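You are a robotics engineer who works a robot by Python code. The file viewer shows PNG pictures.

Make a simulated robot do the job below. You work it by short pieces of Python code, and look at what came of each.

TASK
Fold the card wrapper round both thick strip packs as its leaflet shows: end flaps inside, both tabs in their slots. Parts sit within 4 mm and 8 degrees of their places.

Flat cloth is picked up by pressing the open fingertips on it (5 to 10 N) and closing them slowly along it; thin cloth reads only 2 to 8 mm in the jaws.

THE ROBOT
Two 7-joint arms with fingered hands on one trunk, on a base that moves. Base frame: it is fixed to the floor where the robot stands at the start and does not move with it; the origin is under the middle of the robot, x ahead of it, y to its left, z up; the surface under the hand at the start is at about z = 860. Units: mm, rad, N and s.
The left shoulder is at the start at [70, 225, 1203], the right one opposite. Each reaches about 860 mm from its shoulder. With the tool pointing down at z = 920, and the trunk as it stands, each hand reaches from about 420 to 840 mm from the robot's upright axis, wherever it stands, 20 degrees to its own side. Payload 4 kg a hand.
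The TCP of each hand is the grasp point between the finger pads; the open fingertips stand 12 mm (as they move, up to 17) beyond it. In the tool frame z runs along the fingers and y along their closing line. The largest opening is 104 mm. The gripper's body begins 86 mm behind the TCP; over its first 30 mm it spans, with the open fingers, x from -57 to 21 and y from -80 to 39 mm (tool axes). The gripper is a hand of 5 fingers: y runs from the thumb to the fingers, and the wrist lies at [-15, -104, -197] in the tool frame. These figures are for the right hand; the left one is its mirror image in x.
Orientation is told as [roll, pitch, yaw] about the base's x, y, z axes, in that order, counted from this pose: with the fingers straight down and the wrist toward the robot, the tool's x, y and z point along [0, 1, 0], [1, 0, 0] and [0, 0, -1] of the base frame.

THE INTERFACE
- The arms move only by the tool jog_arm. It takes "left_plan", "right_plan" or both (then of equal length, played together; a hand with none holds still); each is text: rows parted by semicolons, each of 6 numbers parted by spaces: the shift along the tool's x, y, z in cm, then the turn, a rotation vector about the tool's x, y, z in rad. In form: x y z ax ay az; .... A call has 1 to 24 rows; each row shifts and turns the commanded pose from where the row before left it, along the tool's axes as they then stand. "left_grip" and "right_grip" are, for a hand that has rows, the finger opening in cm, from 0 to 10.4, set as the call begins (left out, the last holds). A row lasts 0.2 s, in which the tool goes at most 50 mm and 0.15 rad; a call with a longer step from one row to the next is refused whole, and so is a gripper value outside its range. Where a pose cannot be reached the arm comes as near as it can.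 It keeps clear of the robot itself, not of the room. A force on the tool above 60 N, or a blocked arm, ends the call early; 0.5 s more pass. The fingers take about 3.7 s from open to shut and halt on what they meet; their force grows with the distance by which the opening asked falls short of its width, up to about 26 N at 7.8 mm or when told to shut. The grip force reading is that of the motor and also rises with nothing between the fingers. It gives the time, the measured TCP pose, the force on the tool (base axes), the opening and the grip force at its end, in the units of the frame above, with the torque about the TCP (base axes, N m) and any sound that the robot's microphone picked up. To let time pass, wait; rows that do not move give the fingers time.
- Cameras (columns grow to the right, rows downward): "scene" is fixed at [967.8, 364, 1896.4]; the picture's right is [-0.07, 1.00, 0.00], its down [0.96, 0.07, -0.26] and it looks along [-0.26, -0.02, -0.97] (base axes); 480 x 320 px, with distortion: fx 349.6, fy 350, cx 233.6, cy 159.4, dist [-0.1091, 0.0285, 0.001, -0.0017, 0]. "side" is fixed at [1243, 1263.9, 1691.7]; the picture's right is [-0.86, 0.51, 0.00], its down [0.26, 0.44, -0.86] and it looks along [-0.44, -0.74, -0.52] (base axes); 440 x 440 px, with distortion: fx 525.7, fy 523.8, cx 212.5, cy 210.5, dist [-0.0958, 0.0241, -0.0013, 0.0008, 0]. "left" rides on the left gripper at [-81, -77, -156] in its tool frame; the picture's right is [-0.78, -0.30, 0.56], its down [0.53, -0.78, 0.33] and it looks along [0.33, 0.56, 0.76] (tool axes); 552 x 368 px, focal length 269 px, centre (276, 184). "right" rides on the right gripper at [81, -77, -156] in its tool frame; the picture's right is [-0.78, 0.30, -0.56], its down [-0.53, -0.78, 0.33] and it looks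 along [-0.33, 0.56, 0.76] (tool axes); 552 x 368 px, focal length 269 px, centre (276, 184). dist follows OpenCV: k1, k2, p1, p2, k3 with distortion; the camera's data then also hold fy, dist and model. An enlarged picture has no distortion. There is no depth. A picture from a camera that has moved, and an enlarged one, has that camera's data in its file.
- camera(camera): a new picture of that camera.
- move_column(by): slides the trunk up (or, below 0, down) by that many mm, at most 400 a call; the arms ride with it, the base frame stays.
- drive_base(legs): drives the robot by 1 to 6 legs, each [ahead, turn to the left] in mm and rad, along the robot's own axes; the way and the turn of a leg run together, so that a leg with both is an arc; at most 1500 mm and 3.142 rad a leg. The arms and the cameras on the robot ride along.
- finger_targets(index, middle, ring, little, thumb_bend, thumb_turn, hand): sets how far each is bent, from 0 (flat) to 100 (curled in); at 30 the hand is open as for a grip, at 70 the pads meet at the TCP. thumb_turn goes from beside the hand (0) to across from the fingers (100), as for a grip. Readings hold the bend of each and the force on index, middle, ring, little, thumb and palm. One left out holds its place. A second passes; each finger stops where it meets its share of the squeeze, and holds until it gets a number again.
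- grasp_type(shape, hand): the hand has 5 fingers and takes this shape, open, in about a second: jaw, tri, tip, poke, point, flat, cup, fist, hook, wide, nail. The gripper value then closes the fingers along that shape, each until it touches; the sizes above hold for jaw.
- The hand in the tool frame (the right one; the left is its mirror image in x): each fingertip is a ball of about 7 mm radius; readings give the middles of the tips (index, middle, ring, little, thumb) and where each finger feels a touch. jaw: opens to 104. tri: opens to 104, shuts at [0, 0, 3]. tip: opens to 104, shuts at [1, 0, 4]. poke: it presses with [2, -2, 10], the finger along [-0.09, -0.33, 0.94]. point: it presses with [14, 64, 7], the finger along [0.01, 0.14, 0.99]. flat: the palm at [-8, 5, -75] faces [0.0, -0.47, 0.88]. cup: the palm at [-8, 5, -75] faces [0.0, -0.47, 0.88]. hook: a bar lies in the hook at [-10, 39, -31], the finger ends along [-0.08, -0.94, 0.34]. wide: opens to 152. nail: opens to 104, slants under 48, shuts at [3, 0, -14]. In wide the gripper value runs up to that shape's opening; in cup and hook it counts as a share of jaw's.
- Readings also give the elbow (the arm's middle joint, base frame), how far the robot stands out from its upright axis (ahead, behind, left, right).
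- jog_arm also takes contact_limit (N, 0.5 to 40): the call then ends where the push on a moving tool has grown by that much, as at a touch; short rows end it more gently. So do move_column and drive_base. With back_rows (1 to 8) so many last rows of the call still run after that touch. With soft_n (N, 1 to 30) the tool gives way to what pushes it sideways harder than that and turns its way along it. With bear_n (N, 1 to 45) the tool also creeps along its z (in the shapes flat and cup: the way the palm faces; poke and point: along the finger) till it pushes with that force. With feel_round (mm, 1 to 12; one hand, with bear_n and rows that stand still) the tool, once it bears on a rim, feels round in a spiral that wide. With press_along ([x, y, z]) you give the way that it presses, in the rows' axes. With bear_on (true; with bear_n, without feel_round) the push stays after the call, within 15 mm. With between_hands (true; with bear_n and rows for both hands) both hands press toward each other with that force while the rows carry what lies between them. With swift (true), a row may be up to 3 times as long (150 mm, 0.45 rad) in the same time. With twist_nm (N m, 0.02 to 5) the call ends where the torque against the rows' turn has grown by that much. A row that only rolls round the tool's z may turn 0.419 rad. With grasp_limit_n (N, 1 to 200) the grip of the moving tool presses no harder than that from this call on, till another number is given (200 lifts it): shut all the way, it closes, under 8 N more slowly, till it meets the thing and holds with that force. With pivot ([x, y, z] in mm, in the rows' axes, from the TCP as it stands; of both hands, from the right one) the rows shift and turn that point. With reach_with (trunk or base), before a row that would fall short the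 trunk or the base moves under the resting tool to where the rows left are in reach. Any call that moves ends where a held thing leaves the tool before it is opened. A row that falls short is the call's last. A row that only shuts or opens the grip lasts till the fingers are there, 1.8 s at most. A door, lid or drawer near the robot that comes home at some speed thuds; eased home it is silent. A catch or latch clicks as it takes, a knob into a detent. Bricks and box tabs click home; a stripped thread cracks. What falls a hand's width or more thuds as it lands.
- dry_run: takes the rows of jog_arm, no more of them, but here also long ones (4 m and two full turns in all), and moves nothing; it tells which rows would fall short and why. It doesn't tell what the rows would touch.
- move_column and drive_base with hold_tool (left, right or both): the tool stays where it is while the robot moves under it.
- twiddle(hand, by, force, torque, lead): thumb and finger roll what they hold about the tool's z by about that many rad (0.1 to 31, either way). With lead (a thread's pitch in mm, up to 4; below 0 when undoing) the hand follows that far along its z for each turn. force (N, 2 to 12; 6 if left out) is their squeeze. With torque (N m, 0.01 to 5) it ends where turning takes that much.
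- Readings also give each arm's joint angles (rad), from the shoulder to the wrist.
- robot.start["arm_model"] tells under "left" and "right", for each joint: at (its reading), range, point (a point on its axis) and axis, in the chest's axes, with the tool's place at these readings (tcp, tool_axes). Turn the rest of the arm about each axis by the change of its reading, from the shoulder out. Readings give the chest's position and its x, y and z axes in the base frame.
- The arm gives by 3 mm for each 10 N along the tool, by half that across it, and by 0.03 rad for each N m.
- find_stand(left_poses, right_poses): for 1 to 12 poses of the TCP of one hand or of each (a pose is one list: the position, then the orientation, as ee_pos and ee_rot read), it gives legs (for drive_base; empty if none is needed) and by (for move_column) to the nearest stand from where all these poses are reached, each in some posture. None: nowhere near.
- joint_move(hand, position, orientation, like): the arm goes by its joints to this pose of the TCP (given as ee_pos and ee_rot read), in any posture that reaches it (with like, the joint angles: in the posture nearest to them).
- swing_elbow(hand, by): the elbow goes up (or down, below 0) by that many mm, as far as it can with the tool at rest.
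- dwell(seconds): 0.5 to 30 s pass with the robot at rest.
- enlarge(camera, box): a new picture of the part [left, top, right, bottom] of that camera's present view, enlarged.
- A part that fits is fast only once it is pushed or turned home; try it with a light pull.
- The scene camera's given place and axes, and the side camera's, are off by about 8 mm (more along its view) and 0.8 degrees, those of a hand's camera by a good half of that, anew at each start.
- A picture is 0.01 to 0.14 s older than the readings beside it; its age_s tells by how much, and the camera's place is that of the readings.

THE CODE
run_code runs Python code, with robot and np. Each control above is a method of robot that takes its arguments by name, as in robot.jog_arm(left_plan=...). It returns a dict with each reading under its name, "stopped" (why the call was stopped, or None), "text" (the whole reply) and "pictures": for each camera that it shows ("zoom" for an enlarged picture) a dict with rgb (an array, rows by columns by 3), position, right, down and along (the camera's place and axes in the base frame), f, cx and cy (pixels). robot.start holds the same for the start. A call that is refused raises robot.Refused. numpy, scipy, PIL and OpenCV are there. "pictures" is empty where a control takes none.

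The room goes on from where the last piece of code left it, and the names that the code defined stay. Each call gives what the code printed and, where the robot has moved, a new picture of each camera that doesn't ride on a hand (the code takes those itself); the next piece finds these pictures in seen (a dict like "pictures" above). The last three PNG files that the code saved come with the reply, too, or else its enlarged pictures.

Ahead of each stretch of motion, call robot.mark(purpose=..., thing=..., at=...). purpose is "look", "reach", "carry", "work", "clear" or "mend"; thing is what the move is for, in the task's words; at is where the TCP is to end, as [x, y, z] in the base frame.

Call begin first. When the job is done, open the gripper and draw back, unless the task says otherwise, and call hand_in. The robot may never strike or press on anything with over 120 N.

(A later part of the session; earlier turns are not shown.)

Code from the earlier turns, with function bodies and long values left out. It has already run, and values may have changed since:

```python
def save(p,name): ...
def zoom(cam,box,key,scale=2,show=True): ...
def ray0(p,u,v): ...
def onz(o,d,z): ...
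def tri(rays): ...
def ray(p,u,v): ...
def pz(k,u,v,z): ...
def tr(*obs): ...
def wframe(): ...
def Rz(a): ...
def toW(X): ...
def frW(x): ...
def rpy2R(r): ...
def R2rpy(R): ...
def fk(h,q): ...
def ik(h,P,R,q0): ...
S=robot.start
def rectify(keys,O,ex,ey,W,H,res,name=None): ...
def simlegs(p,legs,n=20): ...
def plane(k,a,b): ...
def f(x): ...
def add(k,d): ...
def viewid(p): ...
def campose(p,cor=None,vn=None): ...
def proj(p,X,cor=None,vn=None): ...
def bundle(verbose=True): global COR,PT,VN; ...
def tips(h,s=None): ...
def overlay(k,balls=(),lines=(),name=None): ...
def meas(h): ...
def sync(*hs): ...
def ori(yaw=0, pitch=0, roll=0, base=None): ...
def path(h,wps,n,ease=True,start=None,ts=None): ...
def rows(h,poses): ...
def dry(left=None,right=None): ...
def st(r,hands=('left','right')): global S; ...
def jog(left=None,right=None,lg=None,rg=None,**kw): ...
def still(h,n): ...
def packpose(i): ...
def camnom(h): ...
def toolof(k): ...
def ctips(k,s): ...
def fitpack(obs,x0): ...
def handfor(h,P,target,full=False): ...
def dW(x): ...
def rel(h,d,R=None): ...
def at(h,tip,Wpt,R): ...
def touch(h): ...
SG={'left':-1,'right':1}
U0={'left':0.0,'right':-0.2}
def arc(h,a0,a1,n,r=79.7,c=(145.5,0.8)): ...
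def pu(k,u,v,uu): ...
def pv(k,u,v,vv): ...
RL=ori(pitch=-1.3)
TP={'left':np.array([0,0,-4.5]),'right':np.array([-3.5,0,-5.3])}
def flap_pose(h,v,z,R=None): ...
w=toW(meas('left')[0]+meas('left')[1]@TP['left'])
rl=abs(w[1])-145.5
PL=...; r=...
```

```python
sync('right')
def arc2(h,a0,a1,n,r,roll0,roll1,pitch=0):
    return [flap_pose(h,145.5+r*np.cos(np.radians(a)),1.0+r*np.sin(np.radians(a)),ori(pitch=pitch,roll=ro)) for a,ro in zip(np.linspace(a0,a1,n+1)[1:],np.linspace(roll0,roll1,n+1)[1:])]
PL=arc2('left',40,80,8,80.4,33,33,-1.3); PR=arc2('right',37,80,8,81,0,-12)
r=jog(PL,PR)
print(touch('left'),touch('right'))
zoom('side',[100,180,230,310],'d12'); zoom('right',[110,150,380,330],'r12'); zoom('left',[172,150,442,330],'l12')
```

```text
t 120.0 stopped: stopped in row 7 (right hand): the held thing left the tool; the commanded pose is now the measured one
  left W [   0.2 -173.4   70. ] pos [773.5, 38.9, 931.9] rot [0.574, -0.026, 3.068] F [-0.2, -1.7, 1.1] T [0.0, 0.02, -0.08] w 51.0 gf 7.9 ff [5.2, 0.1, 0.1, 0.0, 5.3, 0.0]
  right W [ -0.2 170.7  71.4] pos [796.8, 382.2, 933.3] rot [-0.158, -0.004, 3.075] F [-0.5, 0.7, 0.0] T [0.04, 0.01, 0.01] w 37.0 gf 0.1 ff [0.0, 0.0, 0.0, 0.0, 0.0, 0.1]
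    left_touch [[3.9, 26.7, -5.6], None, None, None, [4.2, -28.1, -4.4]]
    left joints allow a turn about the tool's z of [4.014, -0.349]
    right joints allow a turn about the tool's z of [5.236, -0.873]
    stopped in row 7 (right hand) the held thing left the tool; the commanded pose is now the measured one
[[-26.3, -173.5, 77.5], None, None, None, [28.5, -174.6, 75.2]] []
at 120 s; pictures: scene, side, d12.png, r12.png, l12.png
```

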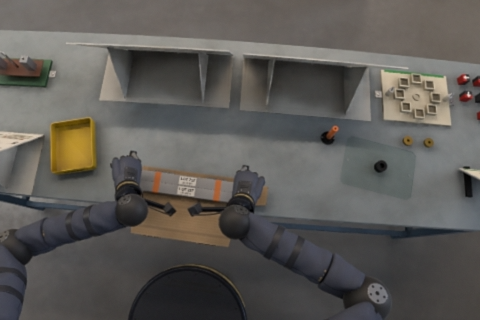

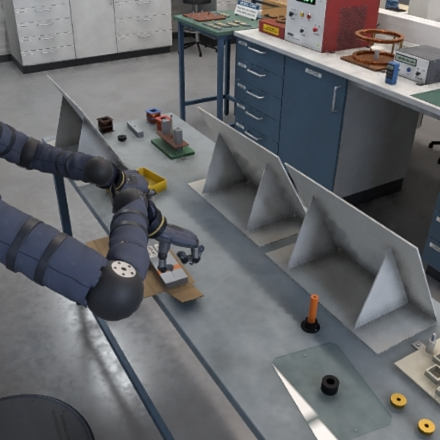

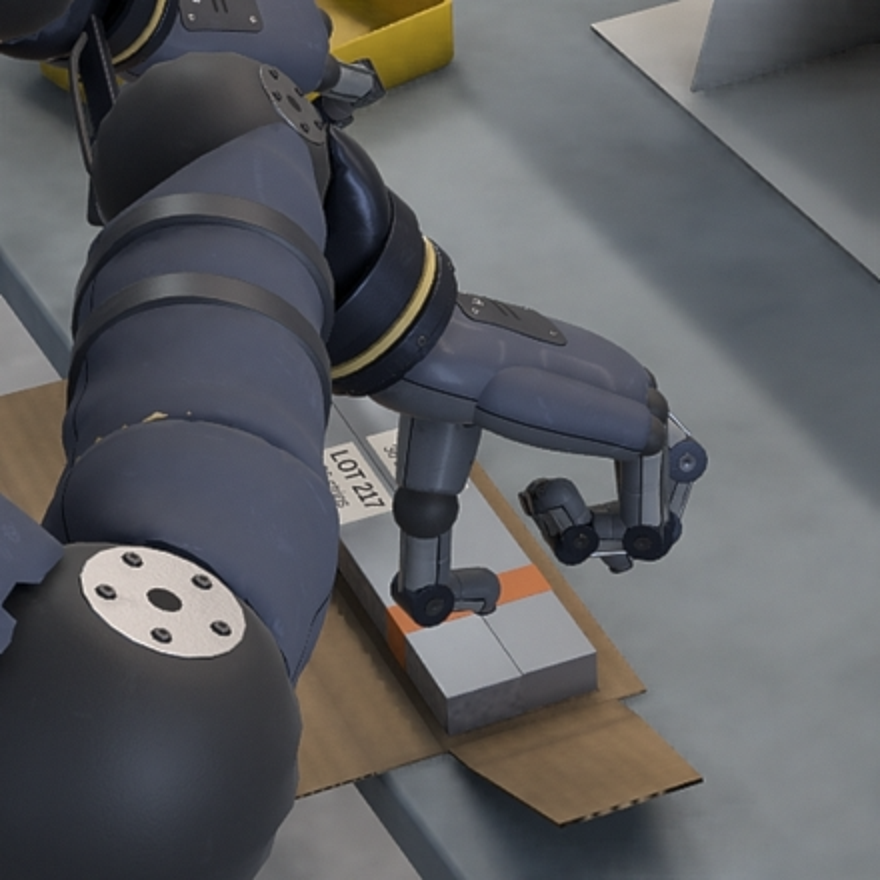

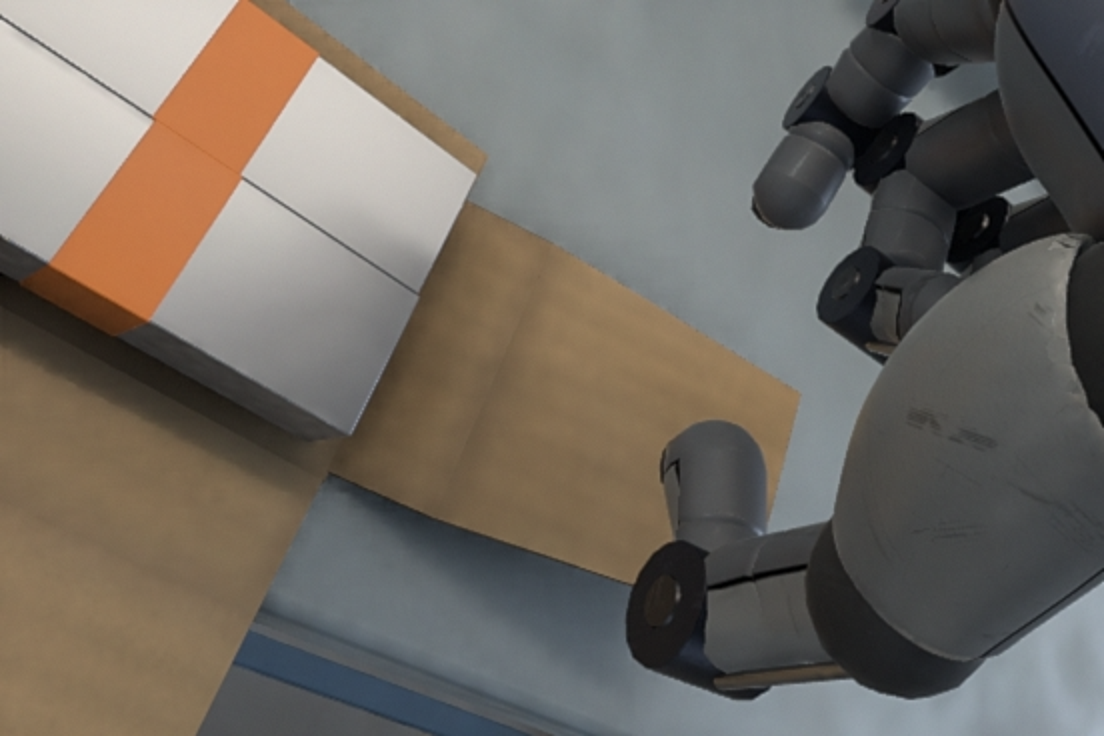

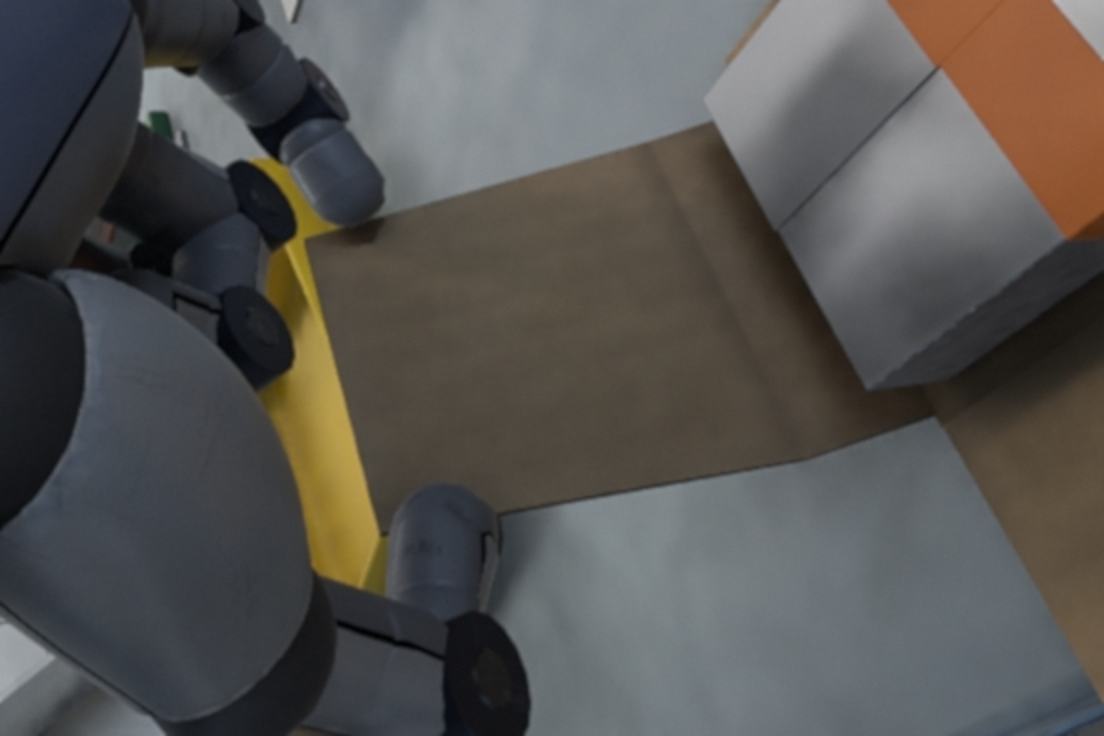

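```python
print('R tip',pu('r12',802,393,-26.7),pu('d12',703,779,-26.7),toW(tr(('r12',802,393),('d12',703,779))[0]),'crease',pu('r12',552,243,-33),pu('r12',434,516,33),'notch',pu('r12',330,473,33.3))
print('L tip',pu('l12',303,239,-26.7),pu('l12',381,535,26.7),'crease',pu('l12',644,144,-33),pu('l12',808,457,33),'notch',pu('l12',934,415,33.3))
```

```text
R tip [-26.7 232.8  31. ] [-26.7 233.1  29.9] [-26.8 233.4  30.2] crease [-33.  167.4   6.6] [ 33.  166.7   8.2] notch [ 33.3 146.4   0. ]
L tip [ -26.7 -178.9   86.5] [  26.7 -181.8   84.9] crease [ -33.  -159.2   19.6] [  33.  -159.    18.2] notch [  33.3 -147.7   -0.4]
at 120 s; pictures: none, as the robot has not moved
```

```python
robot.mark(purpose='reach',thing='backs of the end flaps',at=[float(x) for x in frW([110,262,10])])
r=jog(still('left',1),None,lg=64)
r=robot.grasp_type(shape='flat',hand='right'); r=robot.grasp_type(shape='flat',hand='left'); st(r); sync()
print(S['left_fingertips'],S['right_fingertips'],S['right_bend'],S['left_joint angles'],S['right_joint angles'])
zoom('side',[100,180,230,310],'d13'); zoom('right',[110,150,380,330],'r13'); zoom('left',[172,150,442,330],'l13')
```

```text
t 121.3 stopped: None
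  left W [   0.  -173.1   69.7] pos [773.3, 39.2, 931.6] rot [0.573, -0.025, 3.072] F [0.0, 0.5, 0.0] T [0.02, 0.01, 0.01] w 63.8 gf 0.1 ff [0.0, 0.1, 0.0, 0.1, 0.1, 0.0]
    left_mean force [-0.15, -0.15, 0.36]
    right_mean force [-0.04, 0.01, 0.09]
    left joints allow a turn about the tool's z of [4.014, -0.349]
t 123.1 stopped: None
  left W [   0.  -173.3   69.6] pos [773.3, 39.0, 931.5] rot [0.573, -0.025, 3.072] F [0.3, 0.2, 0.1] T [-0.01, 0.03, 0.01] w 95.8 gf 0.1 ff [0.0, 0.0, 0.0, 0.0, 0.1, 0.1]
  right W [ -0.3 170.8  71.3] pos [796.7, 382.3, 933.2] rot [-0.158, -0.004, 3.075] F [0.6, -0.4, -0.3] T [0.01, -0.02, -0.02] w 96.1 gf 0.1 ff [0.0, 0.0, 0.1, 0.0, 0.0, 0.0]
[[-10.7, 90.3, -19.8], [10.5, 104.1, -16.0], [31.5, 91.3, -16.0], [56.0, 65.9, -26.1], [-51.0, 50.2, -44.4]] [[11.3, 96.0, -24.8], [-11.1, 106.6, -21.0], [-33.2, 98.0, -23.9], [-54.8, 75.3, -35.9], [41.3, 55.9, -47.6]] [0.0, 0.0, 0.0, 0.0, 70.0, 0.0] [0.717, 0.497, -1.126, 1.901, -0.01, -1.855, 0.784] [1.056, 0.73, -1.447, 1.977, -2.674, 1.431, -1.916]
at 123 s; pictures: scene, side, d13.png, r13.png, l13.png
```

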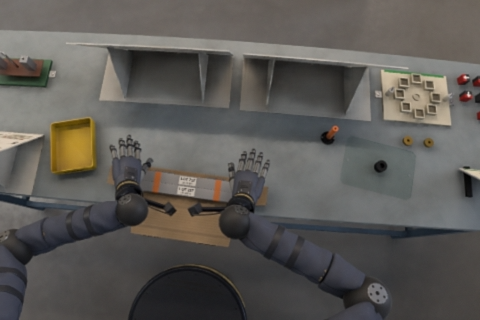

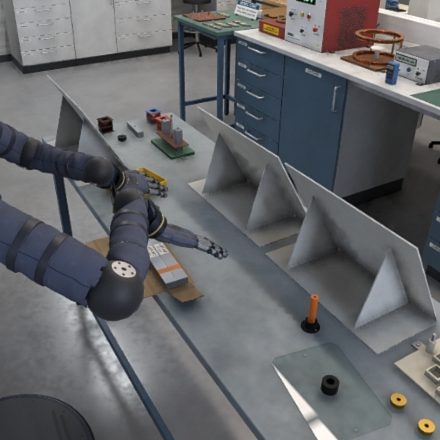

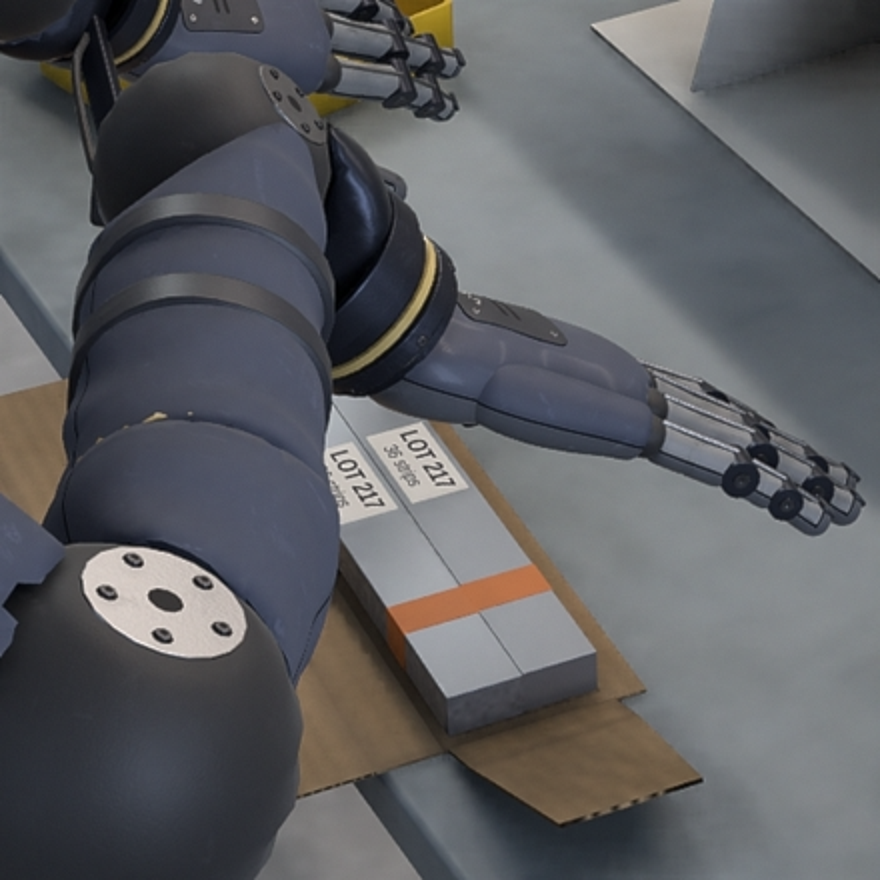

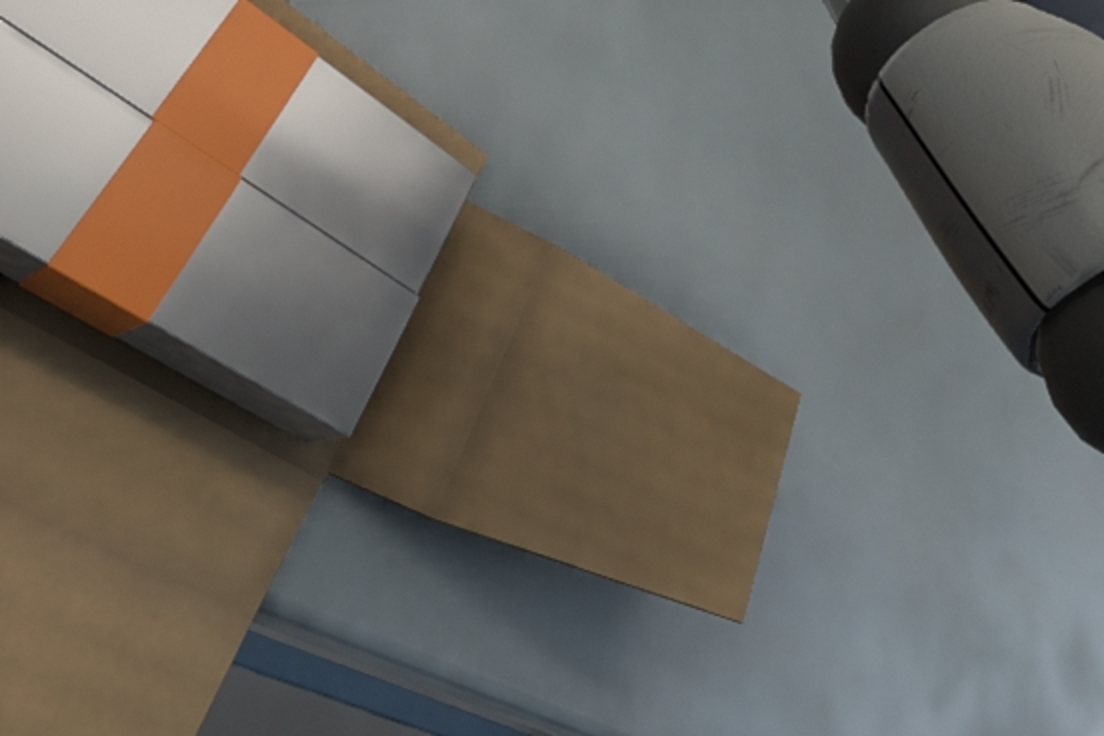

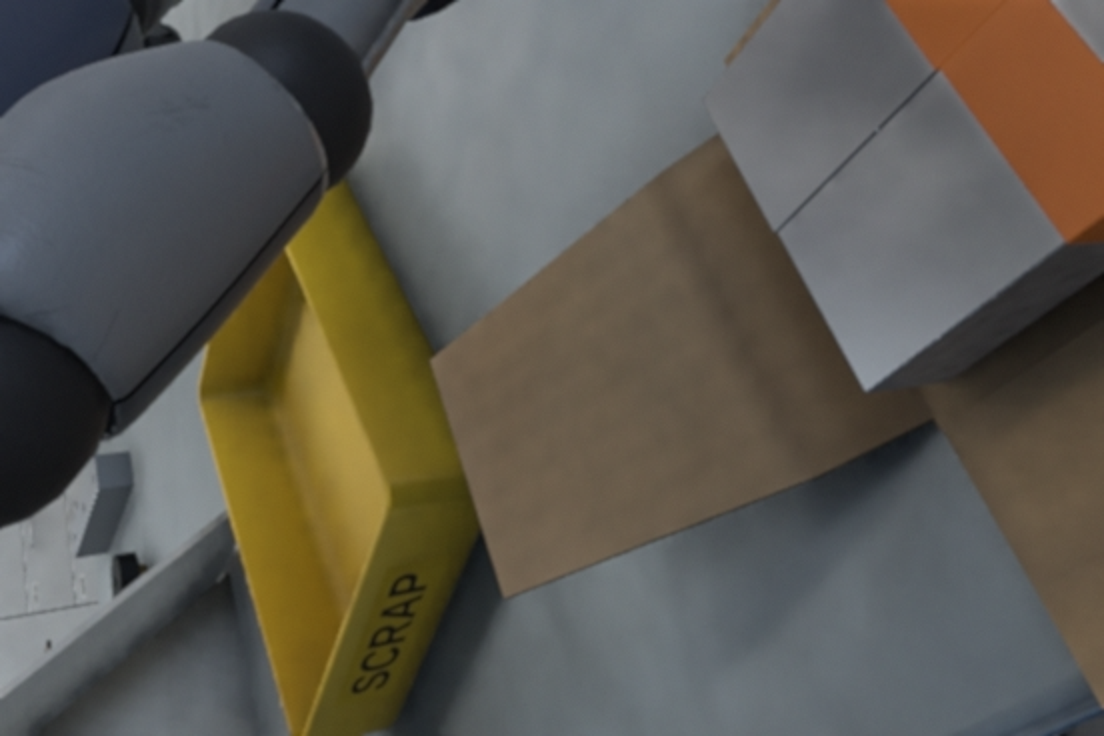

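```python
print('L tip',pu('l13',431,358,-26.7),pu('l13',505,598,26.7),'crease',pu('l13',657,177,-33),pu('l13',815,478,33))
IX={'right':np.array([11.3,96,-24.8]),'left':np.array([-11.3,96,-24.8])}
def ixp(h,u,v,z,pitch=-15,roll=0,yaw=0): return at(h,IX[h],[u,SG[h]*v,z],ori(pitch=pitch,roll=-SG[h]*roll,yaw=SG[h]*yaw))
PR=path('right',[ixp('right',-10,235,70),ixp('right',12,250,38),ixp('right',12,246,12),ixp('right',11,228,10)],14)
PL=path('left',[ixp('left',-10,228,85),ixp('left',14,243,56),ixp('left',14,240,26),ixp('left',12,224,22)],14)
dry(PL,PR)
```

```text
L tip [ -26.7 -227.    41.5] [  26.7 -229.5   40.4] crease [ -33.  -167.8   10.5] [  33.  -166.6   10. ]
right hand would fall short: row 5, 6, 7, 8, 9, 10, 11 (row 5: joint 5 at its end (1 is at the shoulder); short by 13.0 mm and 0.035 rad; another posture of the arm reaches the last pose; with reach_with the robot looks for a place from which the rows are in reach)
left fingertips at the last pose, as now bent (base frame): [[783.0, -14.0, 879.0], [769.0, -35.0, 879.0], [780.0, -56.0, 876.0], [805.0, -82.0, 879.0], [832.0, 22.0, 892.0]]
right fingertips at the last pose, as now bent (base frame): [[811.0, 438.0, 873.0], [801.0, 462.0, 871.0], [812.0, 483.0, 872.0], [838.0, 504.0, 878.0], [854.0, 406.0, 883.0]]
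at 123 s; pictures: scene, side
```

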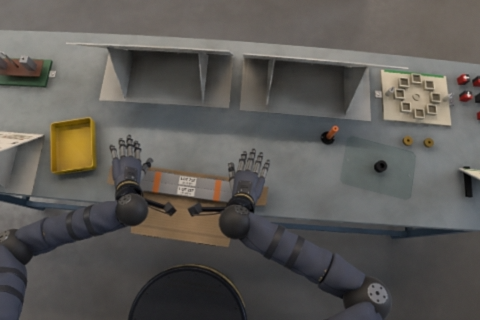

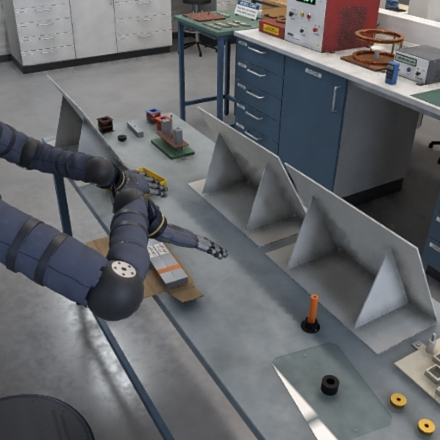

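```python
def rplan(yaw,pitch,roll=0):
    k=dict(yaw=yaw,pitch=pitch,roll=roll)
    A=path('right',[ixp('right',-10,235,70,**k),ixp('right',12,250,38,**k),ixp('right',12,246,12,**k),ixp('right',11,228,10,**k)],14)
    B=path('right',[ixp('right',8,190,28,**k),ixp('right',8,150,50,**k),ixp('right',8,122,31,**k)],10,start=A[-1])
    return A,B
for yaw,pitch in [(15,-15),(25,-15),(35,-15),(-15,-15),(20,-8)]:
    A,B=rplan(yaw,pitch); print(yaw,pitch,robot.dry_run(right_plan=rows('right',A+B))['text'].split('\n')[0])
```

```text
15 -15 right hand would fall short: row 6, 17, 18, 19, 20, 21, 22, 23 (row 6: joint 5 at its end (1 is at the shoulder); short by 17.0 mm and 0.052 rad; another posture of the arm reaches the last pose; with reach_with the robot looks for a place from which the rows are in reach)
25 -15 every row is in reach
35 -15 every row is in reach
-15 -15 right hand would fall short: row 7, 8, 9, 10, 12 (row 7: joint 3, 5 at its end (1 is at the shoulder); short by 18.0 mm and 0.07 rad; another posture of the arm reaches the last pose; with reach_with the robot looks for a place from which the rows are in reach)
20 -8 right hand would fall short: row 24 (row 24: joint 5, 7 at its end (1 is at the shoulder); short by 7.0 mm and 0.0 rad; another posture of the arm reaches the last pose; with reach_with the robot looks for a place from which the rows are in reach)
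at 123 s; pictures: scene, side
```

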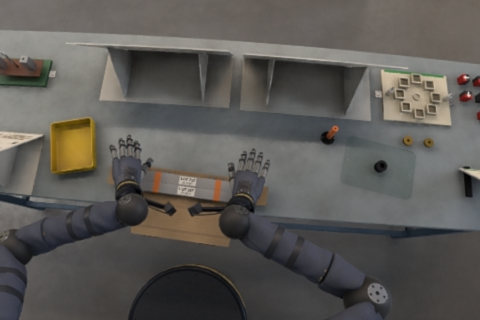

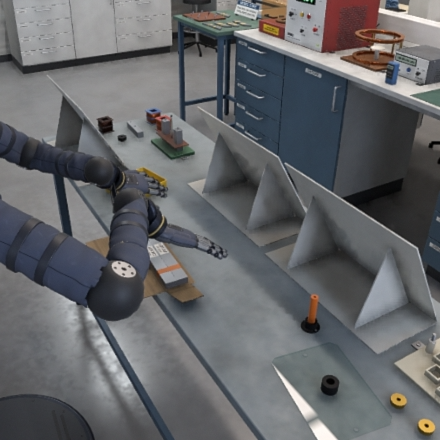

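```python
A,B=rplan(29,-15,3)
r=jog(PL,A)
print(toW(tips('left')),toW(tips('right')),S['left_fingertips'][0],S['right_fingertips'][0],S['right_joint angles'],S['left_joint angles'])
zoom('side',[100,190,240,330],'d14'); zoom('scene',[90,135,300,275],'s14'); zoom('right',[60,40,360,240],'r14')
```

```text
t 126.4 stopped: None
  left W [  97.  -236.5  -26.2] pos [865.7, -30.8, 835.7] rot [0.0, -0.26, 3.07] F [0.2, 0.6, 0.3] T [0.0, 0.0, 0.0] w 0.3 gf 0.1 ff [0.1, 0.1, 0.1, 0.0, 0.0, 0.0]
  right W [ 79.9 282.5 -37.5] pos [884.4, 488.2, 824.4] rot [-0.05, -0.261, -2.703] F [0.7, 1.1, -0.2] T [-0.02, 0.05, 0.01] w 0.0 gf 0.1 ff [0.1, 0.0, 0.1, 0.0, 0.0, 0.0]
    left joints allow a turn about the tool's z of [1.047, -2.094]
    right joints allow a turn about the tool's z of [0.524, -0.175]
[[  10.3 -224.    22.3]
 [   0.6 -247.1   20.6]
 [   8.7 -269.2   22.9]
 [  32.3 -290.8   28.3]
 [  54.9 -194.4   34. ]] [[ 11.3 229.6   9.7]
 [ -9.7 244.6   9.2]
 [-12.6 267.6  12.5]
 [ -0.7 298.3  19.2]
 [ 64.2 223.8  20.9]] [-12.3, 96.3, -24.6] [11.7, 95.0, -24.1] [0.037, 1.122, -0.747, 1.911, -2.88, 0.304, -2.508] [0.084, 1.038, -0.956, 2.14, -0.328, -0.976, 1.468]
at 126 s; pictures: scene, side, d14.png, s14.png, r14.png
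```

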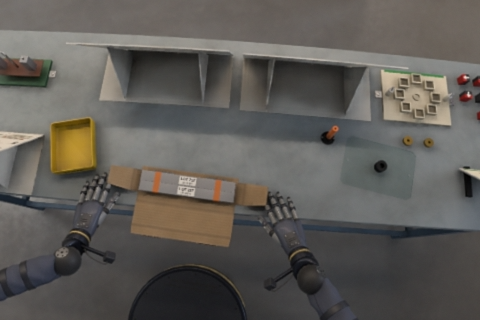

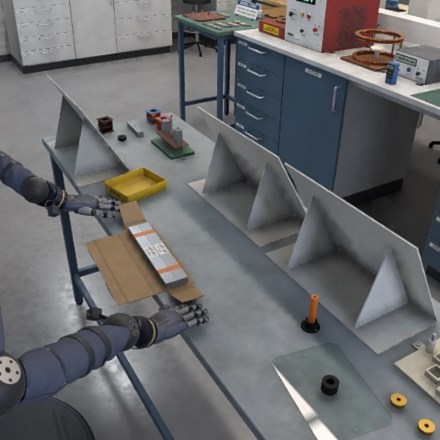

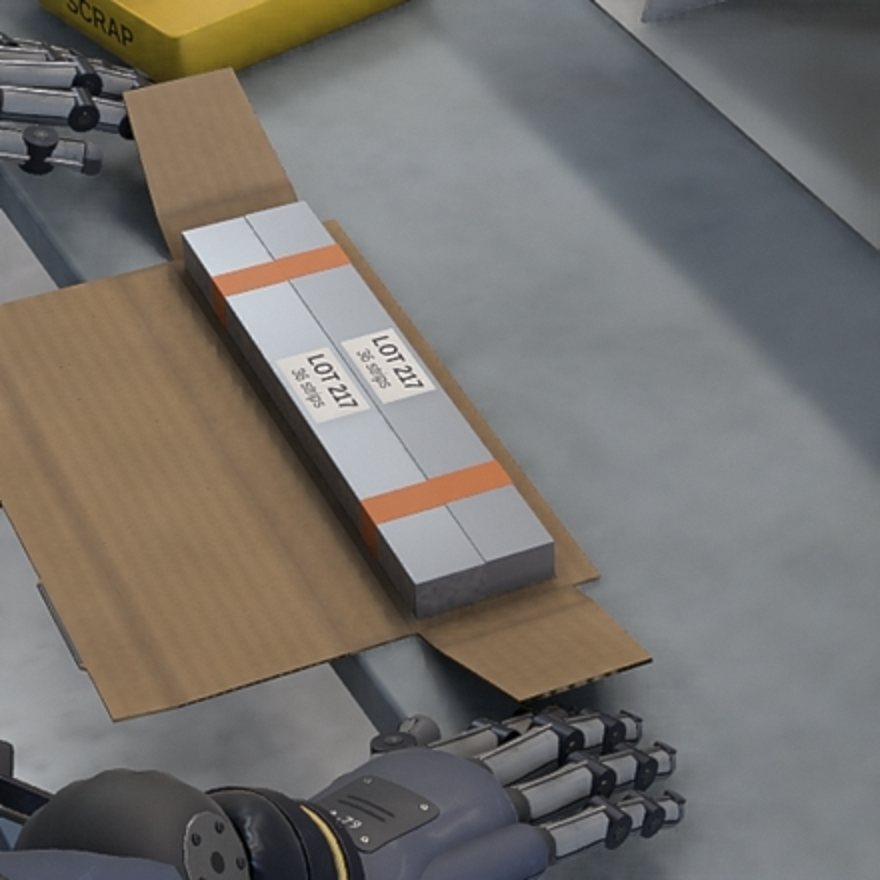

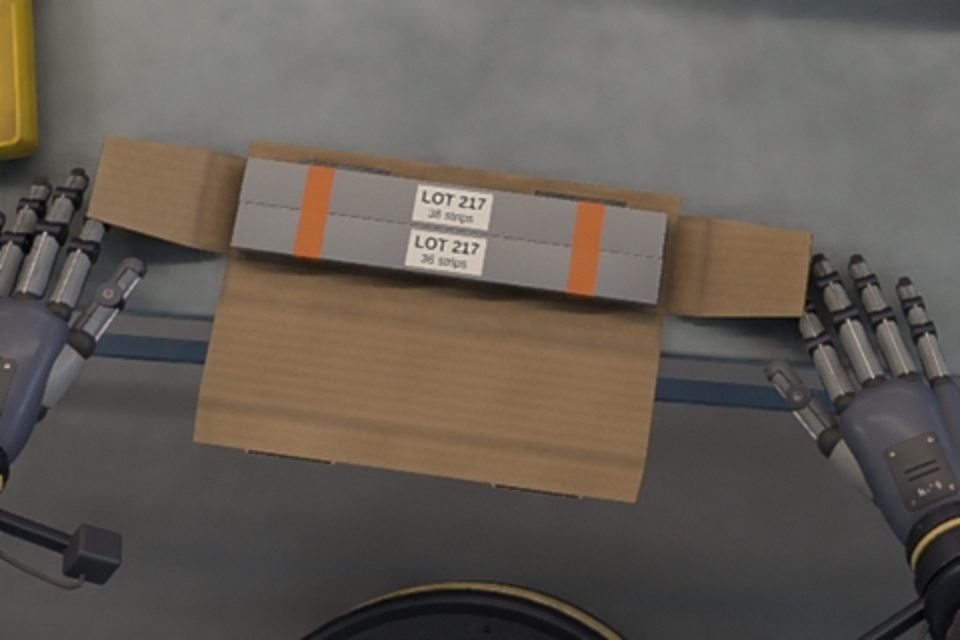

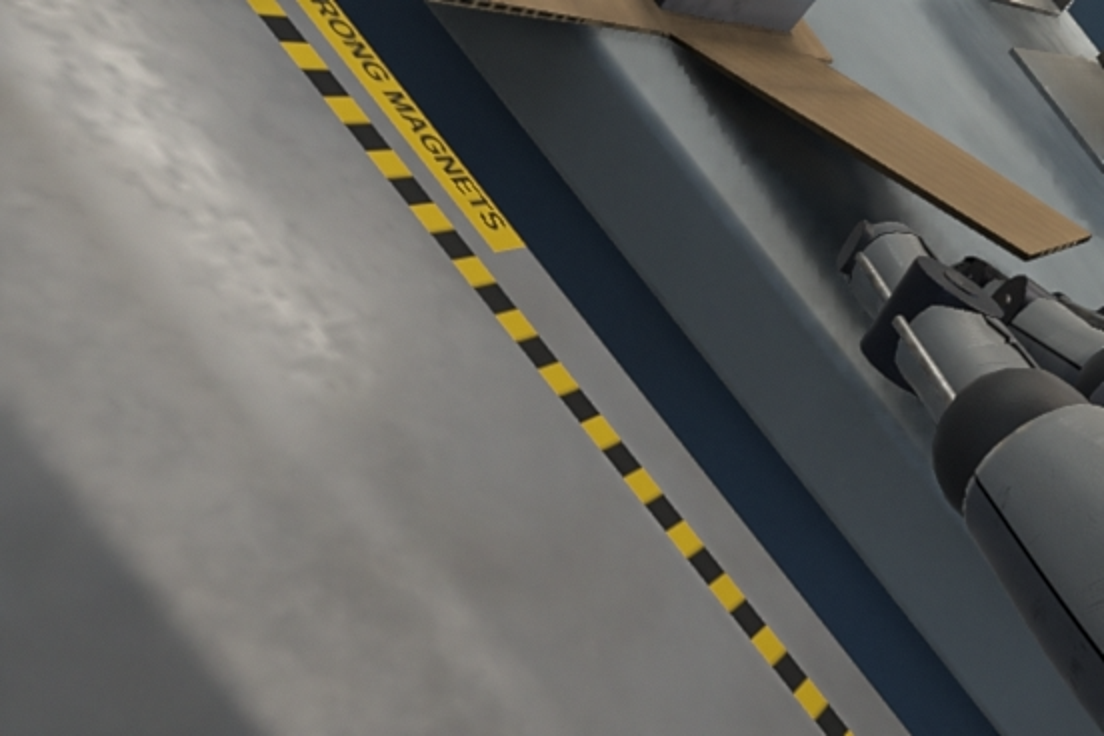

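```python
def sweep(h,k):
    return path(h,[ixp(h,8,205,20 if h=='right' else 28,**dict(k,yaw=k['yaw'] if h=='right' else k['yaw']*.3)),ixp(h,8,172,42,**k),ixp(h,8,140,50,**k)],12)
for yaw,pitch in [(29,-15),(36,-15),(42,-15)]:
    k=dict(yaw=yaw,pitch=pitch,roll=5); B=sweep('right',k); C=path('right',[ixp('right',8,122,28,**k),ixp('right',8,138,26,**k),ixp('right',8,140,70,**k)],10,start=B[-1])
    print(yaw,pitch,robot.dry_run(right_plan=rows('right',B+C))['text'].split('\n')[0])
for yaw in [0,20]:
    k=dict(yaw=yaw,pitch=-15,roll=5); B=sweep('left',k); C=path('left',[ixp('left',8,122,28,**k),ixp('left',8,138,26,**k),ixp('left',8,140,70,**k)],10,start=B[-1])
    print(yaw,robot.dry_run(left_plan=rows('left',B+C))['text'].split('\n')[0])
```

```text
29 -15 every row is in reach
36 -15 every row is in reach
42 -15 every row is in reach
0 every row is in reach
20 every row is in reach
at 126 s; pictures: scene, side
```

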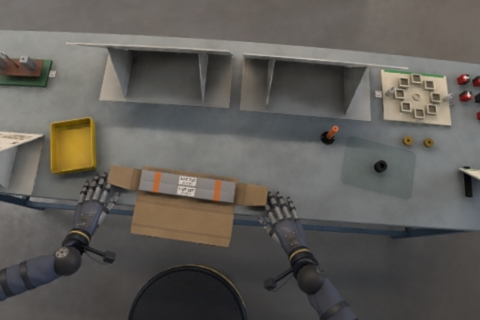

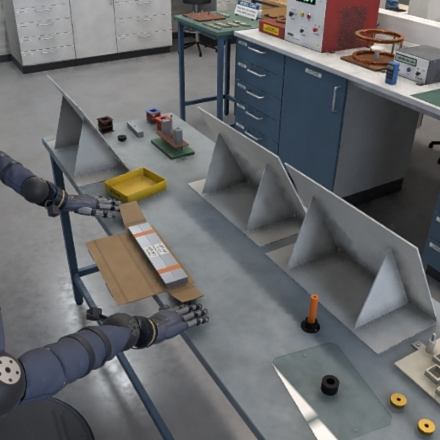

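```python
KK={'right':dict(yaw=33,pitch=-15,roll=5),'left':dict(yaw=22,pitch=-15,roll=5)}
PL=sweep('left',KK['left']); PR=sweep('right',KK['right'])
robot.mark(purpose='work',thing='end walls, folded upright',at=[float(x) for x in PR[-1][0]])
r=jog(PL,PR)
print(toW(tips('left'))[:2],toW(tips('right'))[:2],touch('left'),touch('right'),S['right_joint angles'],S['left_joint angles'])
zoom('side',[100,190,240,330],'d14'); zoom('scene',[110,145,270,252],'s14'); zoom('right',[100,20,400,220],'r14')
```

```text
t 129.2 stopped: None
  left W [  82.9 -185.2    2.1] pos [855.2, 21.4, 864.0] rot [0.093, -0.258, 2.689] F [0.4, -1.1, -1.0] T [0.03, 0.03, 0.08] w 0.3 gf 0.0 ff [0.6, 0.1, 0.1, 0.0, 0.0, 0.1]
  right W [ 72.8 199.3   2.3] pos [871.5, 405.7, 864.2] rot [-0.092, -0.262, -2.639] F [0.0, 0.8, -0.3] T [-0.03, 0.0, -0.06] w 0.0 gf 0.0 ff [0.6, 0.1, 0.1, 0.0, 0.1, 0.0]
    left_touch [[-17.1, 101.2, -24.2], None, None, None, None]
    right_touch [[16.1, 105.3, -24.9], None, None, None, None]
    left joints allow a turn about the tool's z of [0.873, -2.094]
    right joints allow a turn about the tool's z of [0.175, -0.349]
[[   7.6 -139.1   49.3]
 [  -9.7 -157.4   49.6]] [[  7.  140.   52.1]
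 [-13.7 155.1  49.5]] [[4.7, -132.8, 49.7], None, None, None, None] [[2.2, 132.2, 52.1], None, None, None, None] [0.11, 0.963, -0.742, 2.08, -2.868, 0.606, -2.639] [0.269, 1.044, -1.049, 2.173, -0.133, -0.827, 1.098]
at 129 s; pictures: scene, side, d14.png, s14.png, r14.png
```

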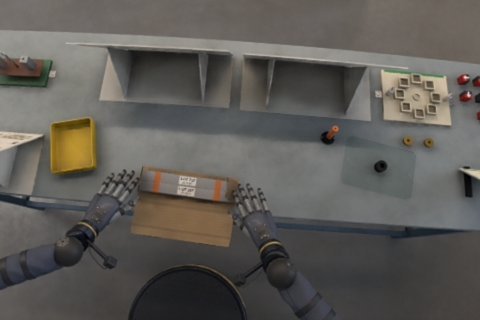

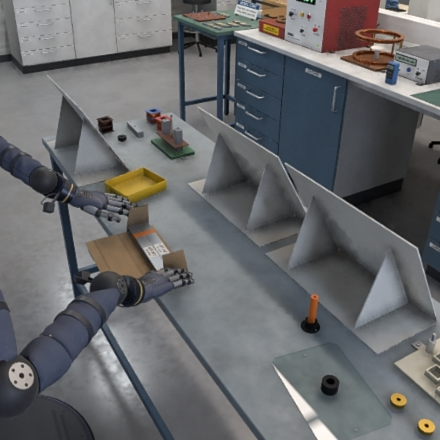

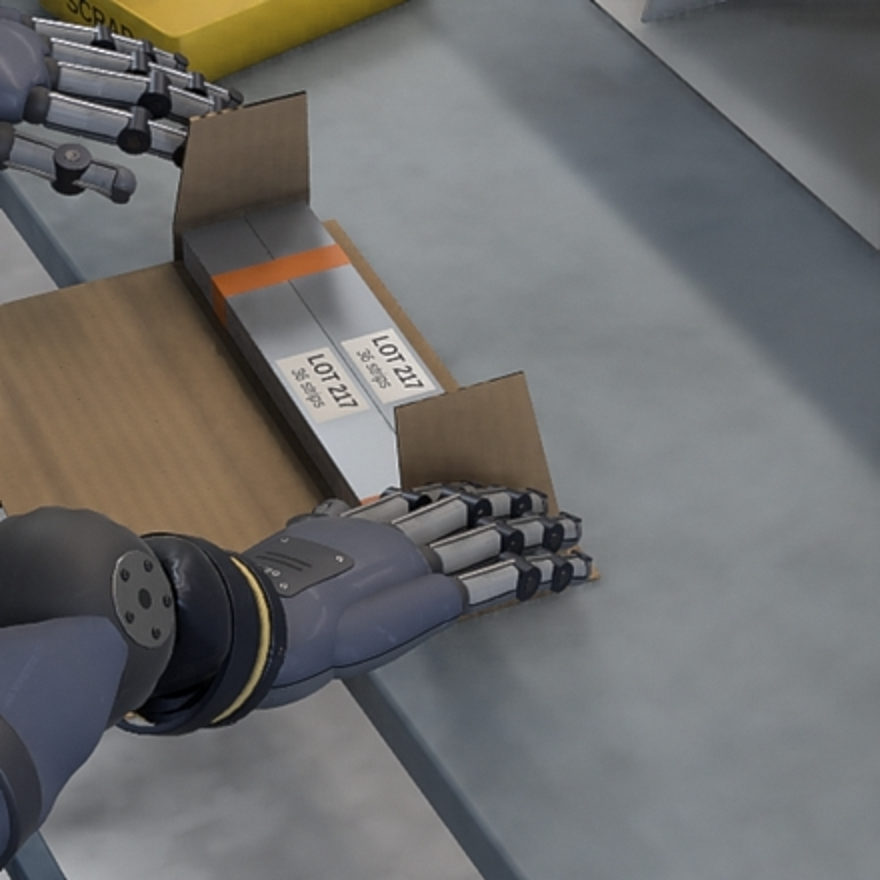

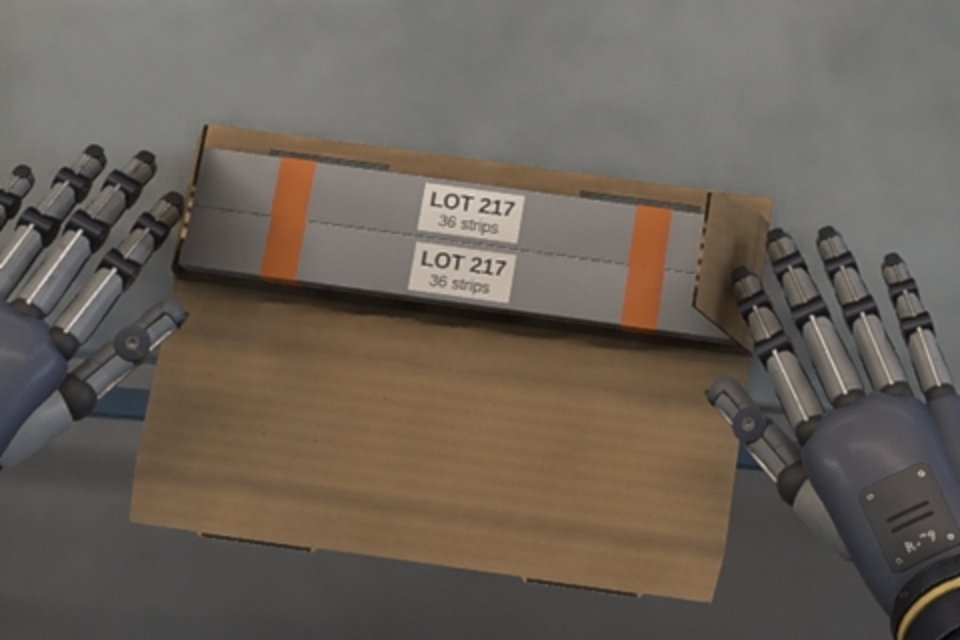

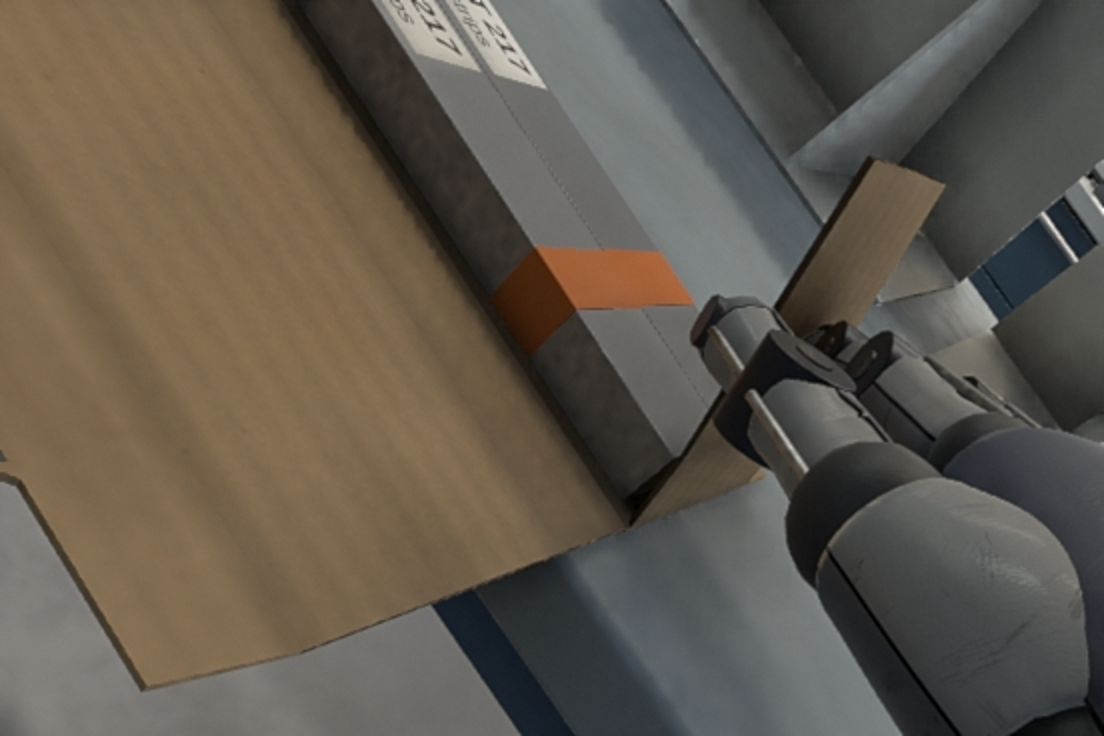

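```python
def both(wps,n,**kw):
    return [path(h,[ixp(h,*w,**KK[h]) for w in wps],n,**kw) for h in ('left','right')]
PL,PR=both([(8,127,46),(8,121,37),(8,120,31)],7)
robot.mark(purpose='work',thing='end flaps, folded onto the packs',at=[float(x) for x in PR[-1][0]])
r=jog(PL,PR,contact_limit=10)
print(toW(tips('left'))[:2],toW(tips('right'))[:2],touch('left'),touch('right'))
zoom('side',[115,205,215,305],'d15'); zoom('right',[170,60,350,180],'r15'); zoom('left',[200,60,380,180],'l15')
```

```text
t 131.1 stopped: None
  left W [  81.9 -165.5  -15. ] pos [855.5, 41.1, 846.9] rot [0.089, -0.267, 2.688] F [0.2, 0.6, 1.7] T [0.09, 0.11, 0.04] w 0.3 gf 0.0 ff [1.6, 0.1, 0.1, 0.0, 0.0, 0.0]
  right W [ 73.6 179.5 -16.1] pos [871.0, 385.9, 845.8] rot [-0.087, -0.268, -2.637] F [0.1, -0.8, 1.7] T [-0.09, 0.07, -0.05] w 0.0 gf 0.0 ff [1.8, 0.0, 0.0, 0.1, 0.1, 0.1]
    left_touch [[-13.5, 94.3, -18.2], None, None, None, None]
    right_touch [[14.0, 95.9, -20.4], None, None, None, None]
    left joints allow a turn about the tool's z of [1.047, -2.269]
    right joints allow a turn about the tool's z of [0.0, -0.349]
[[   6.7 -118.4   33.1]
 [ -10.3 -137.8   33.3]] [[  8.2 120.4  34.3]
 [-12.6 135.3  31.7]] [[7.4, -119.1, 26.2], None, None, None, None] [[8.7, 118.9, 27.7], None, None, None, None]
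at 132 s; pictures: scene, side, d15.png, r15.png, l15.png
```

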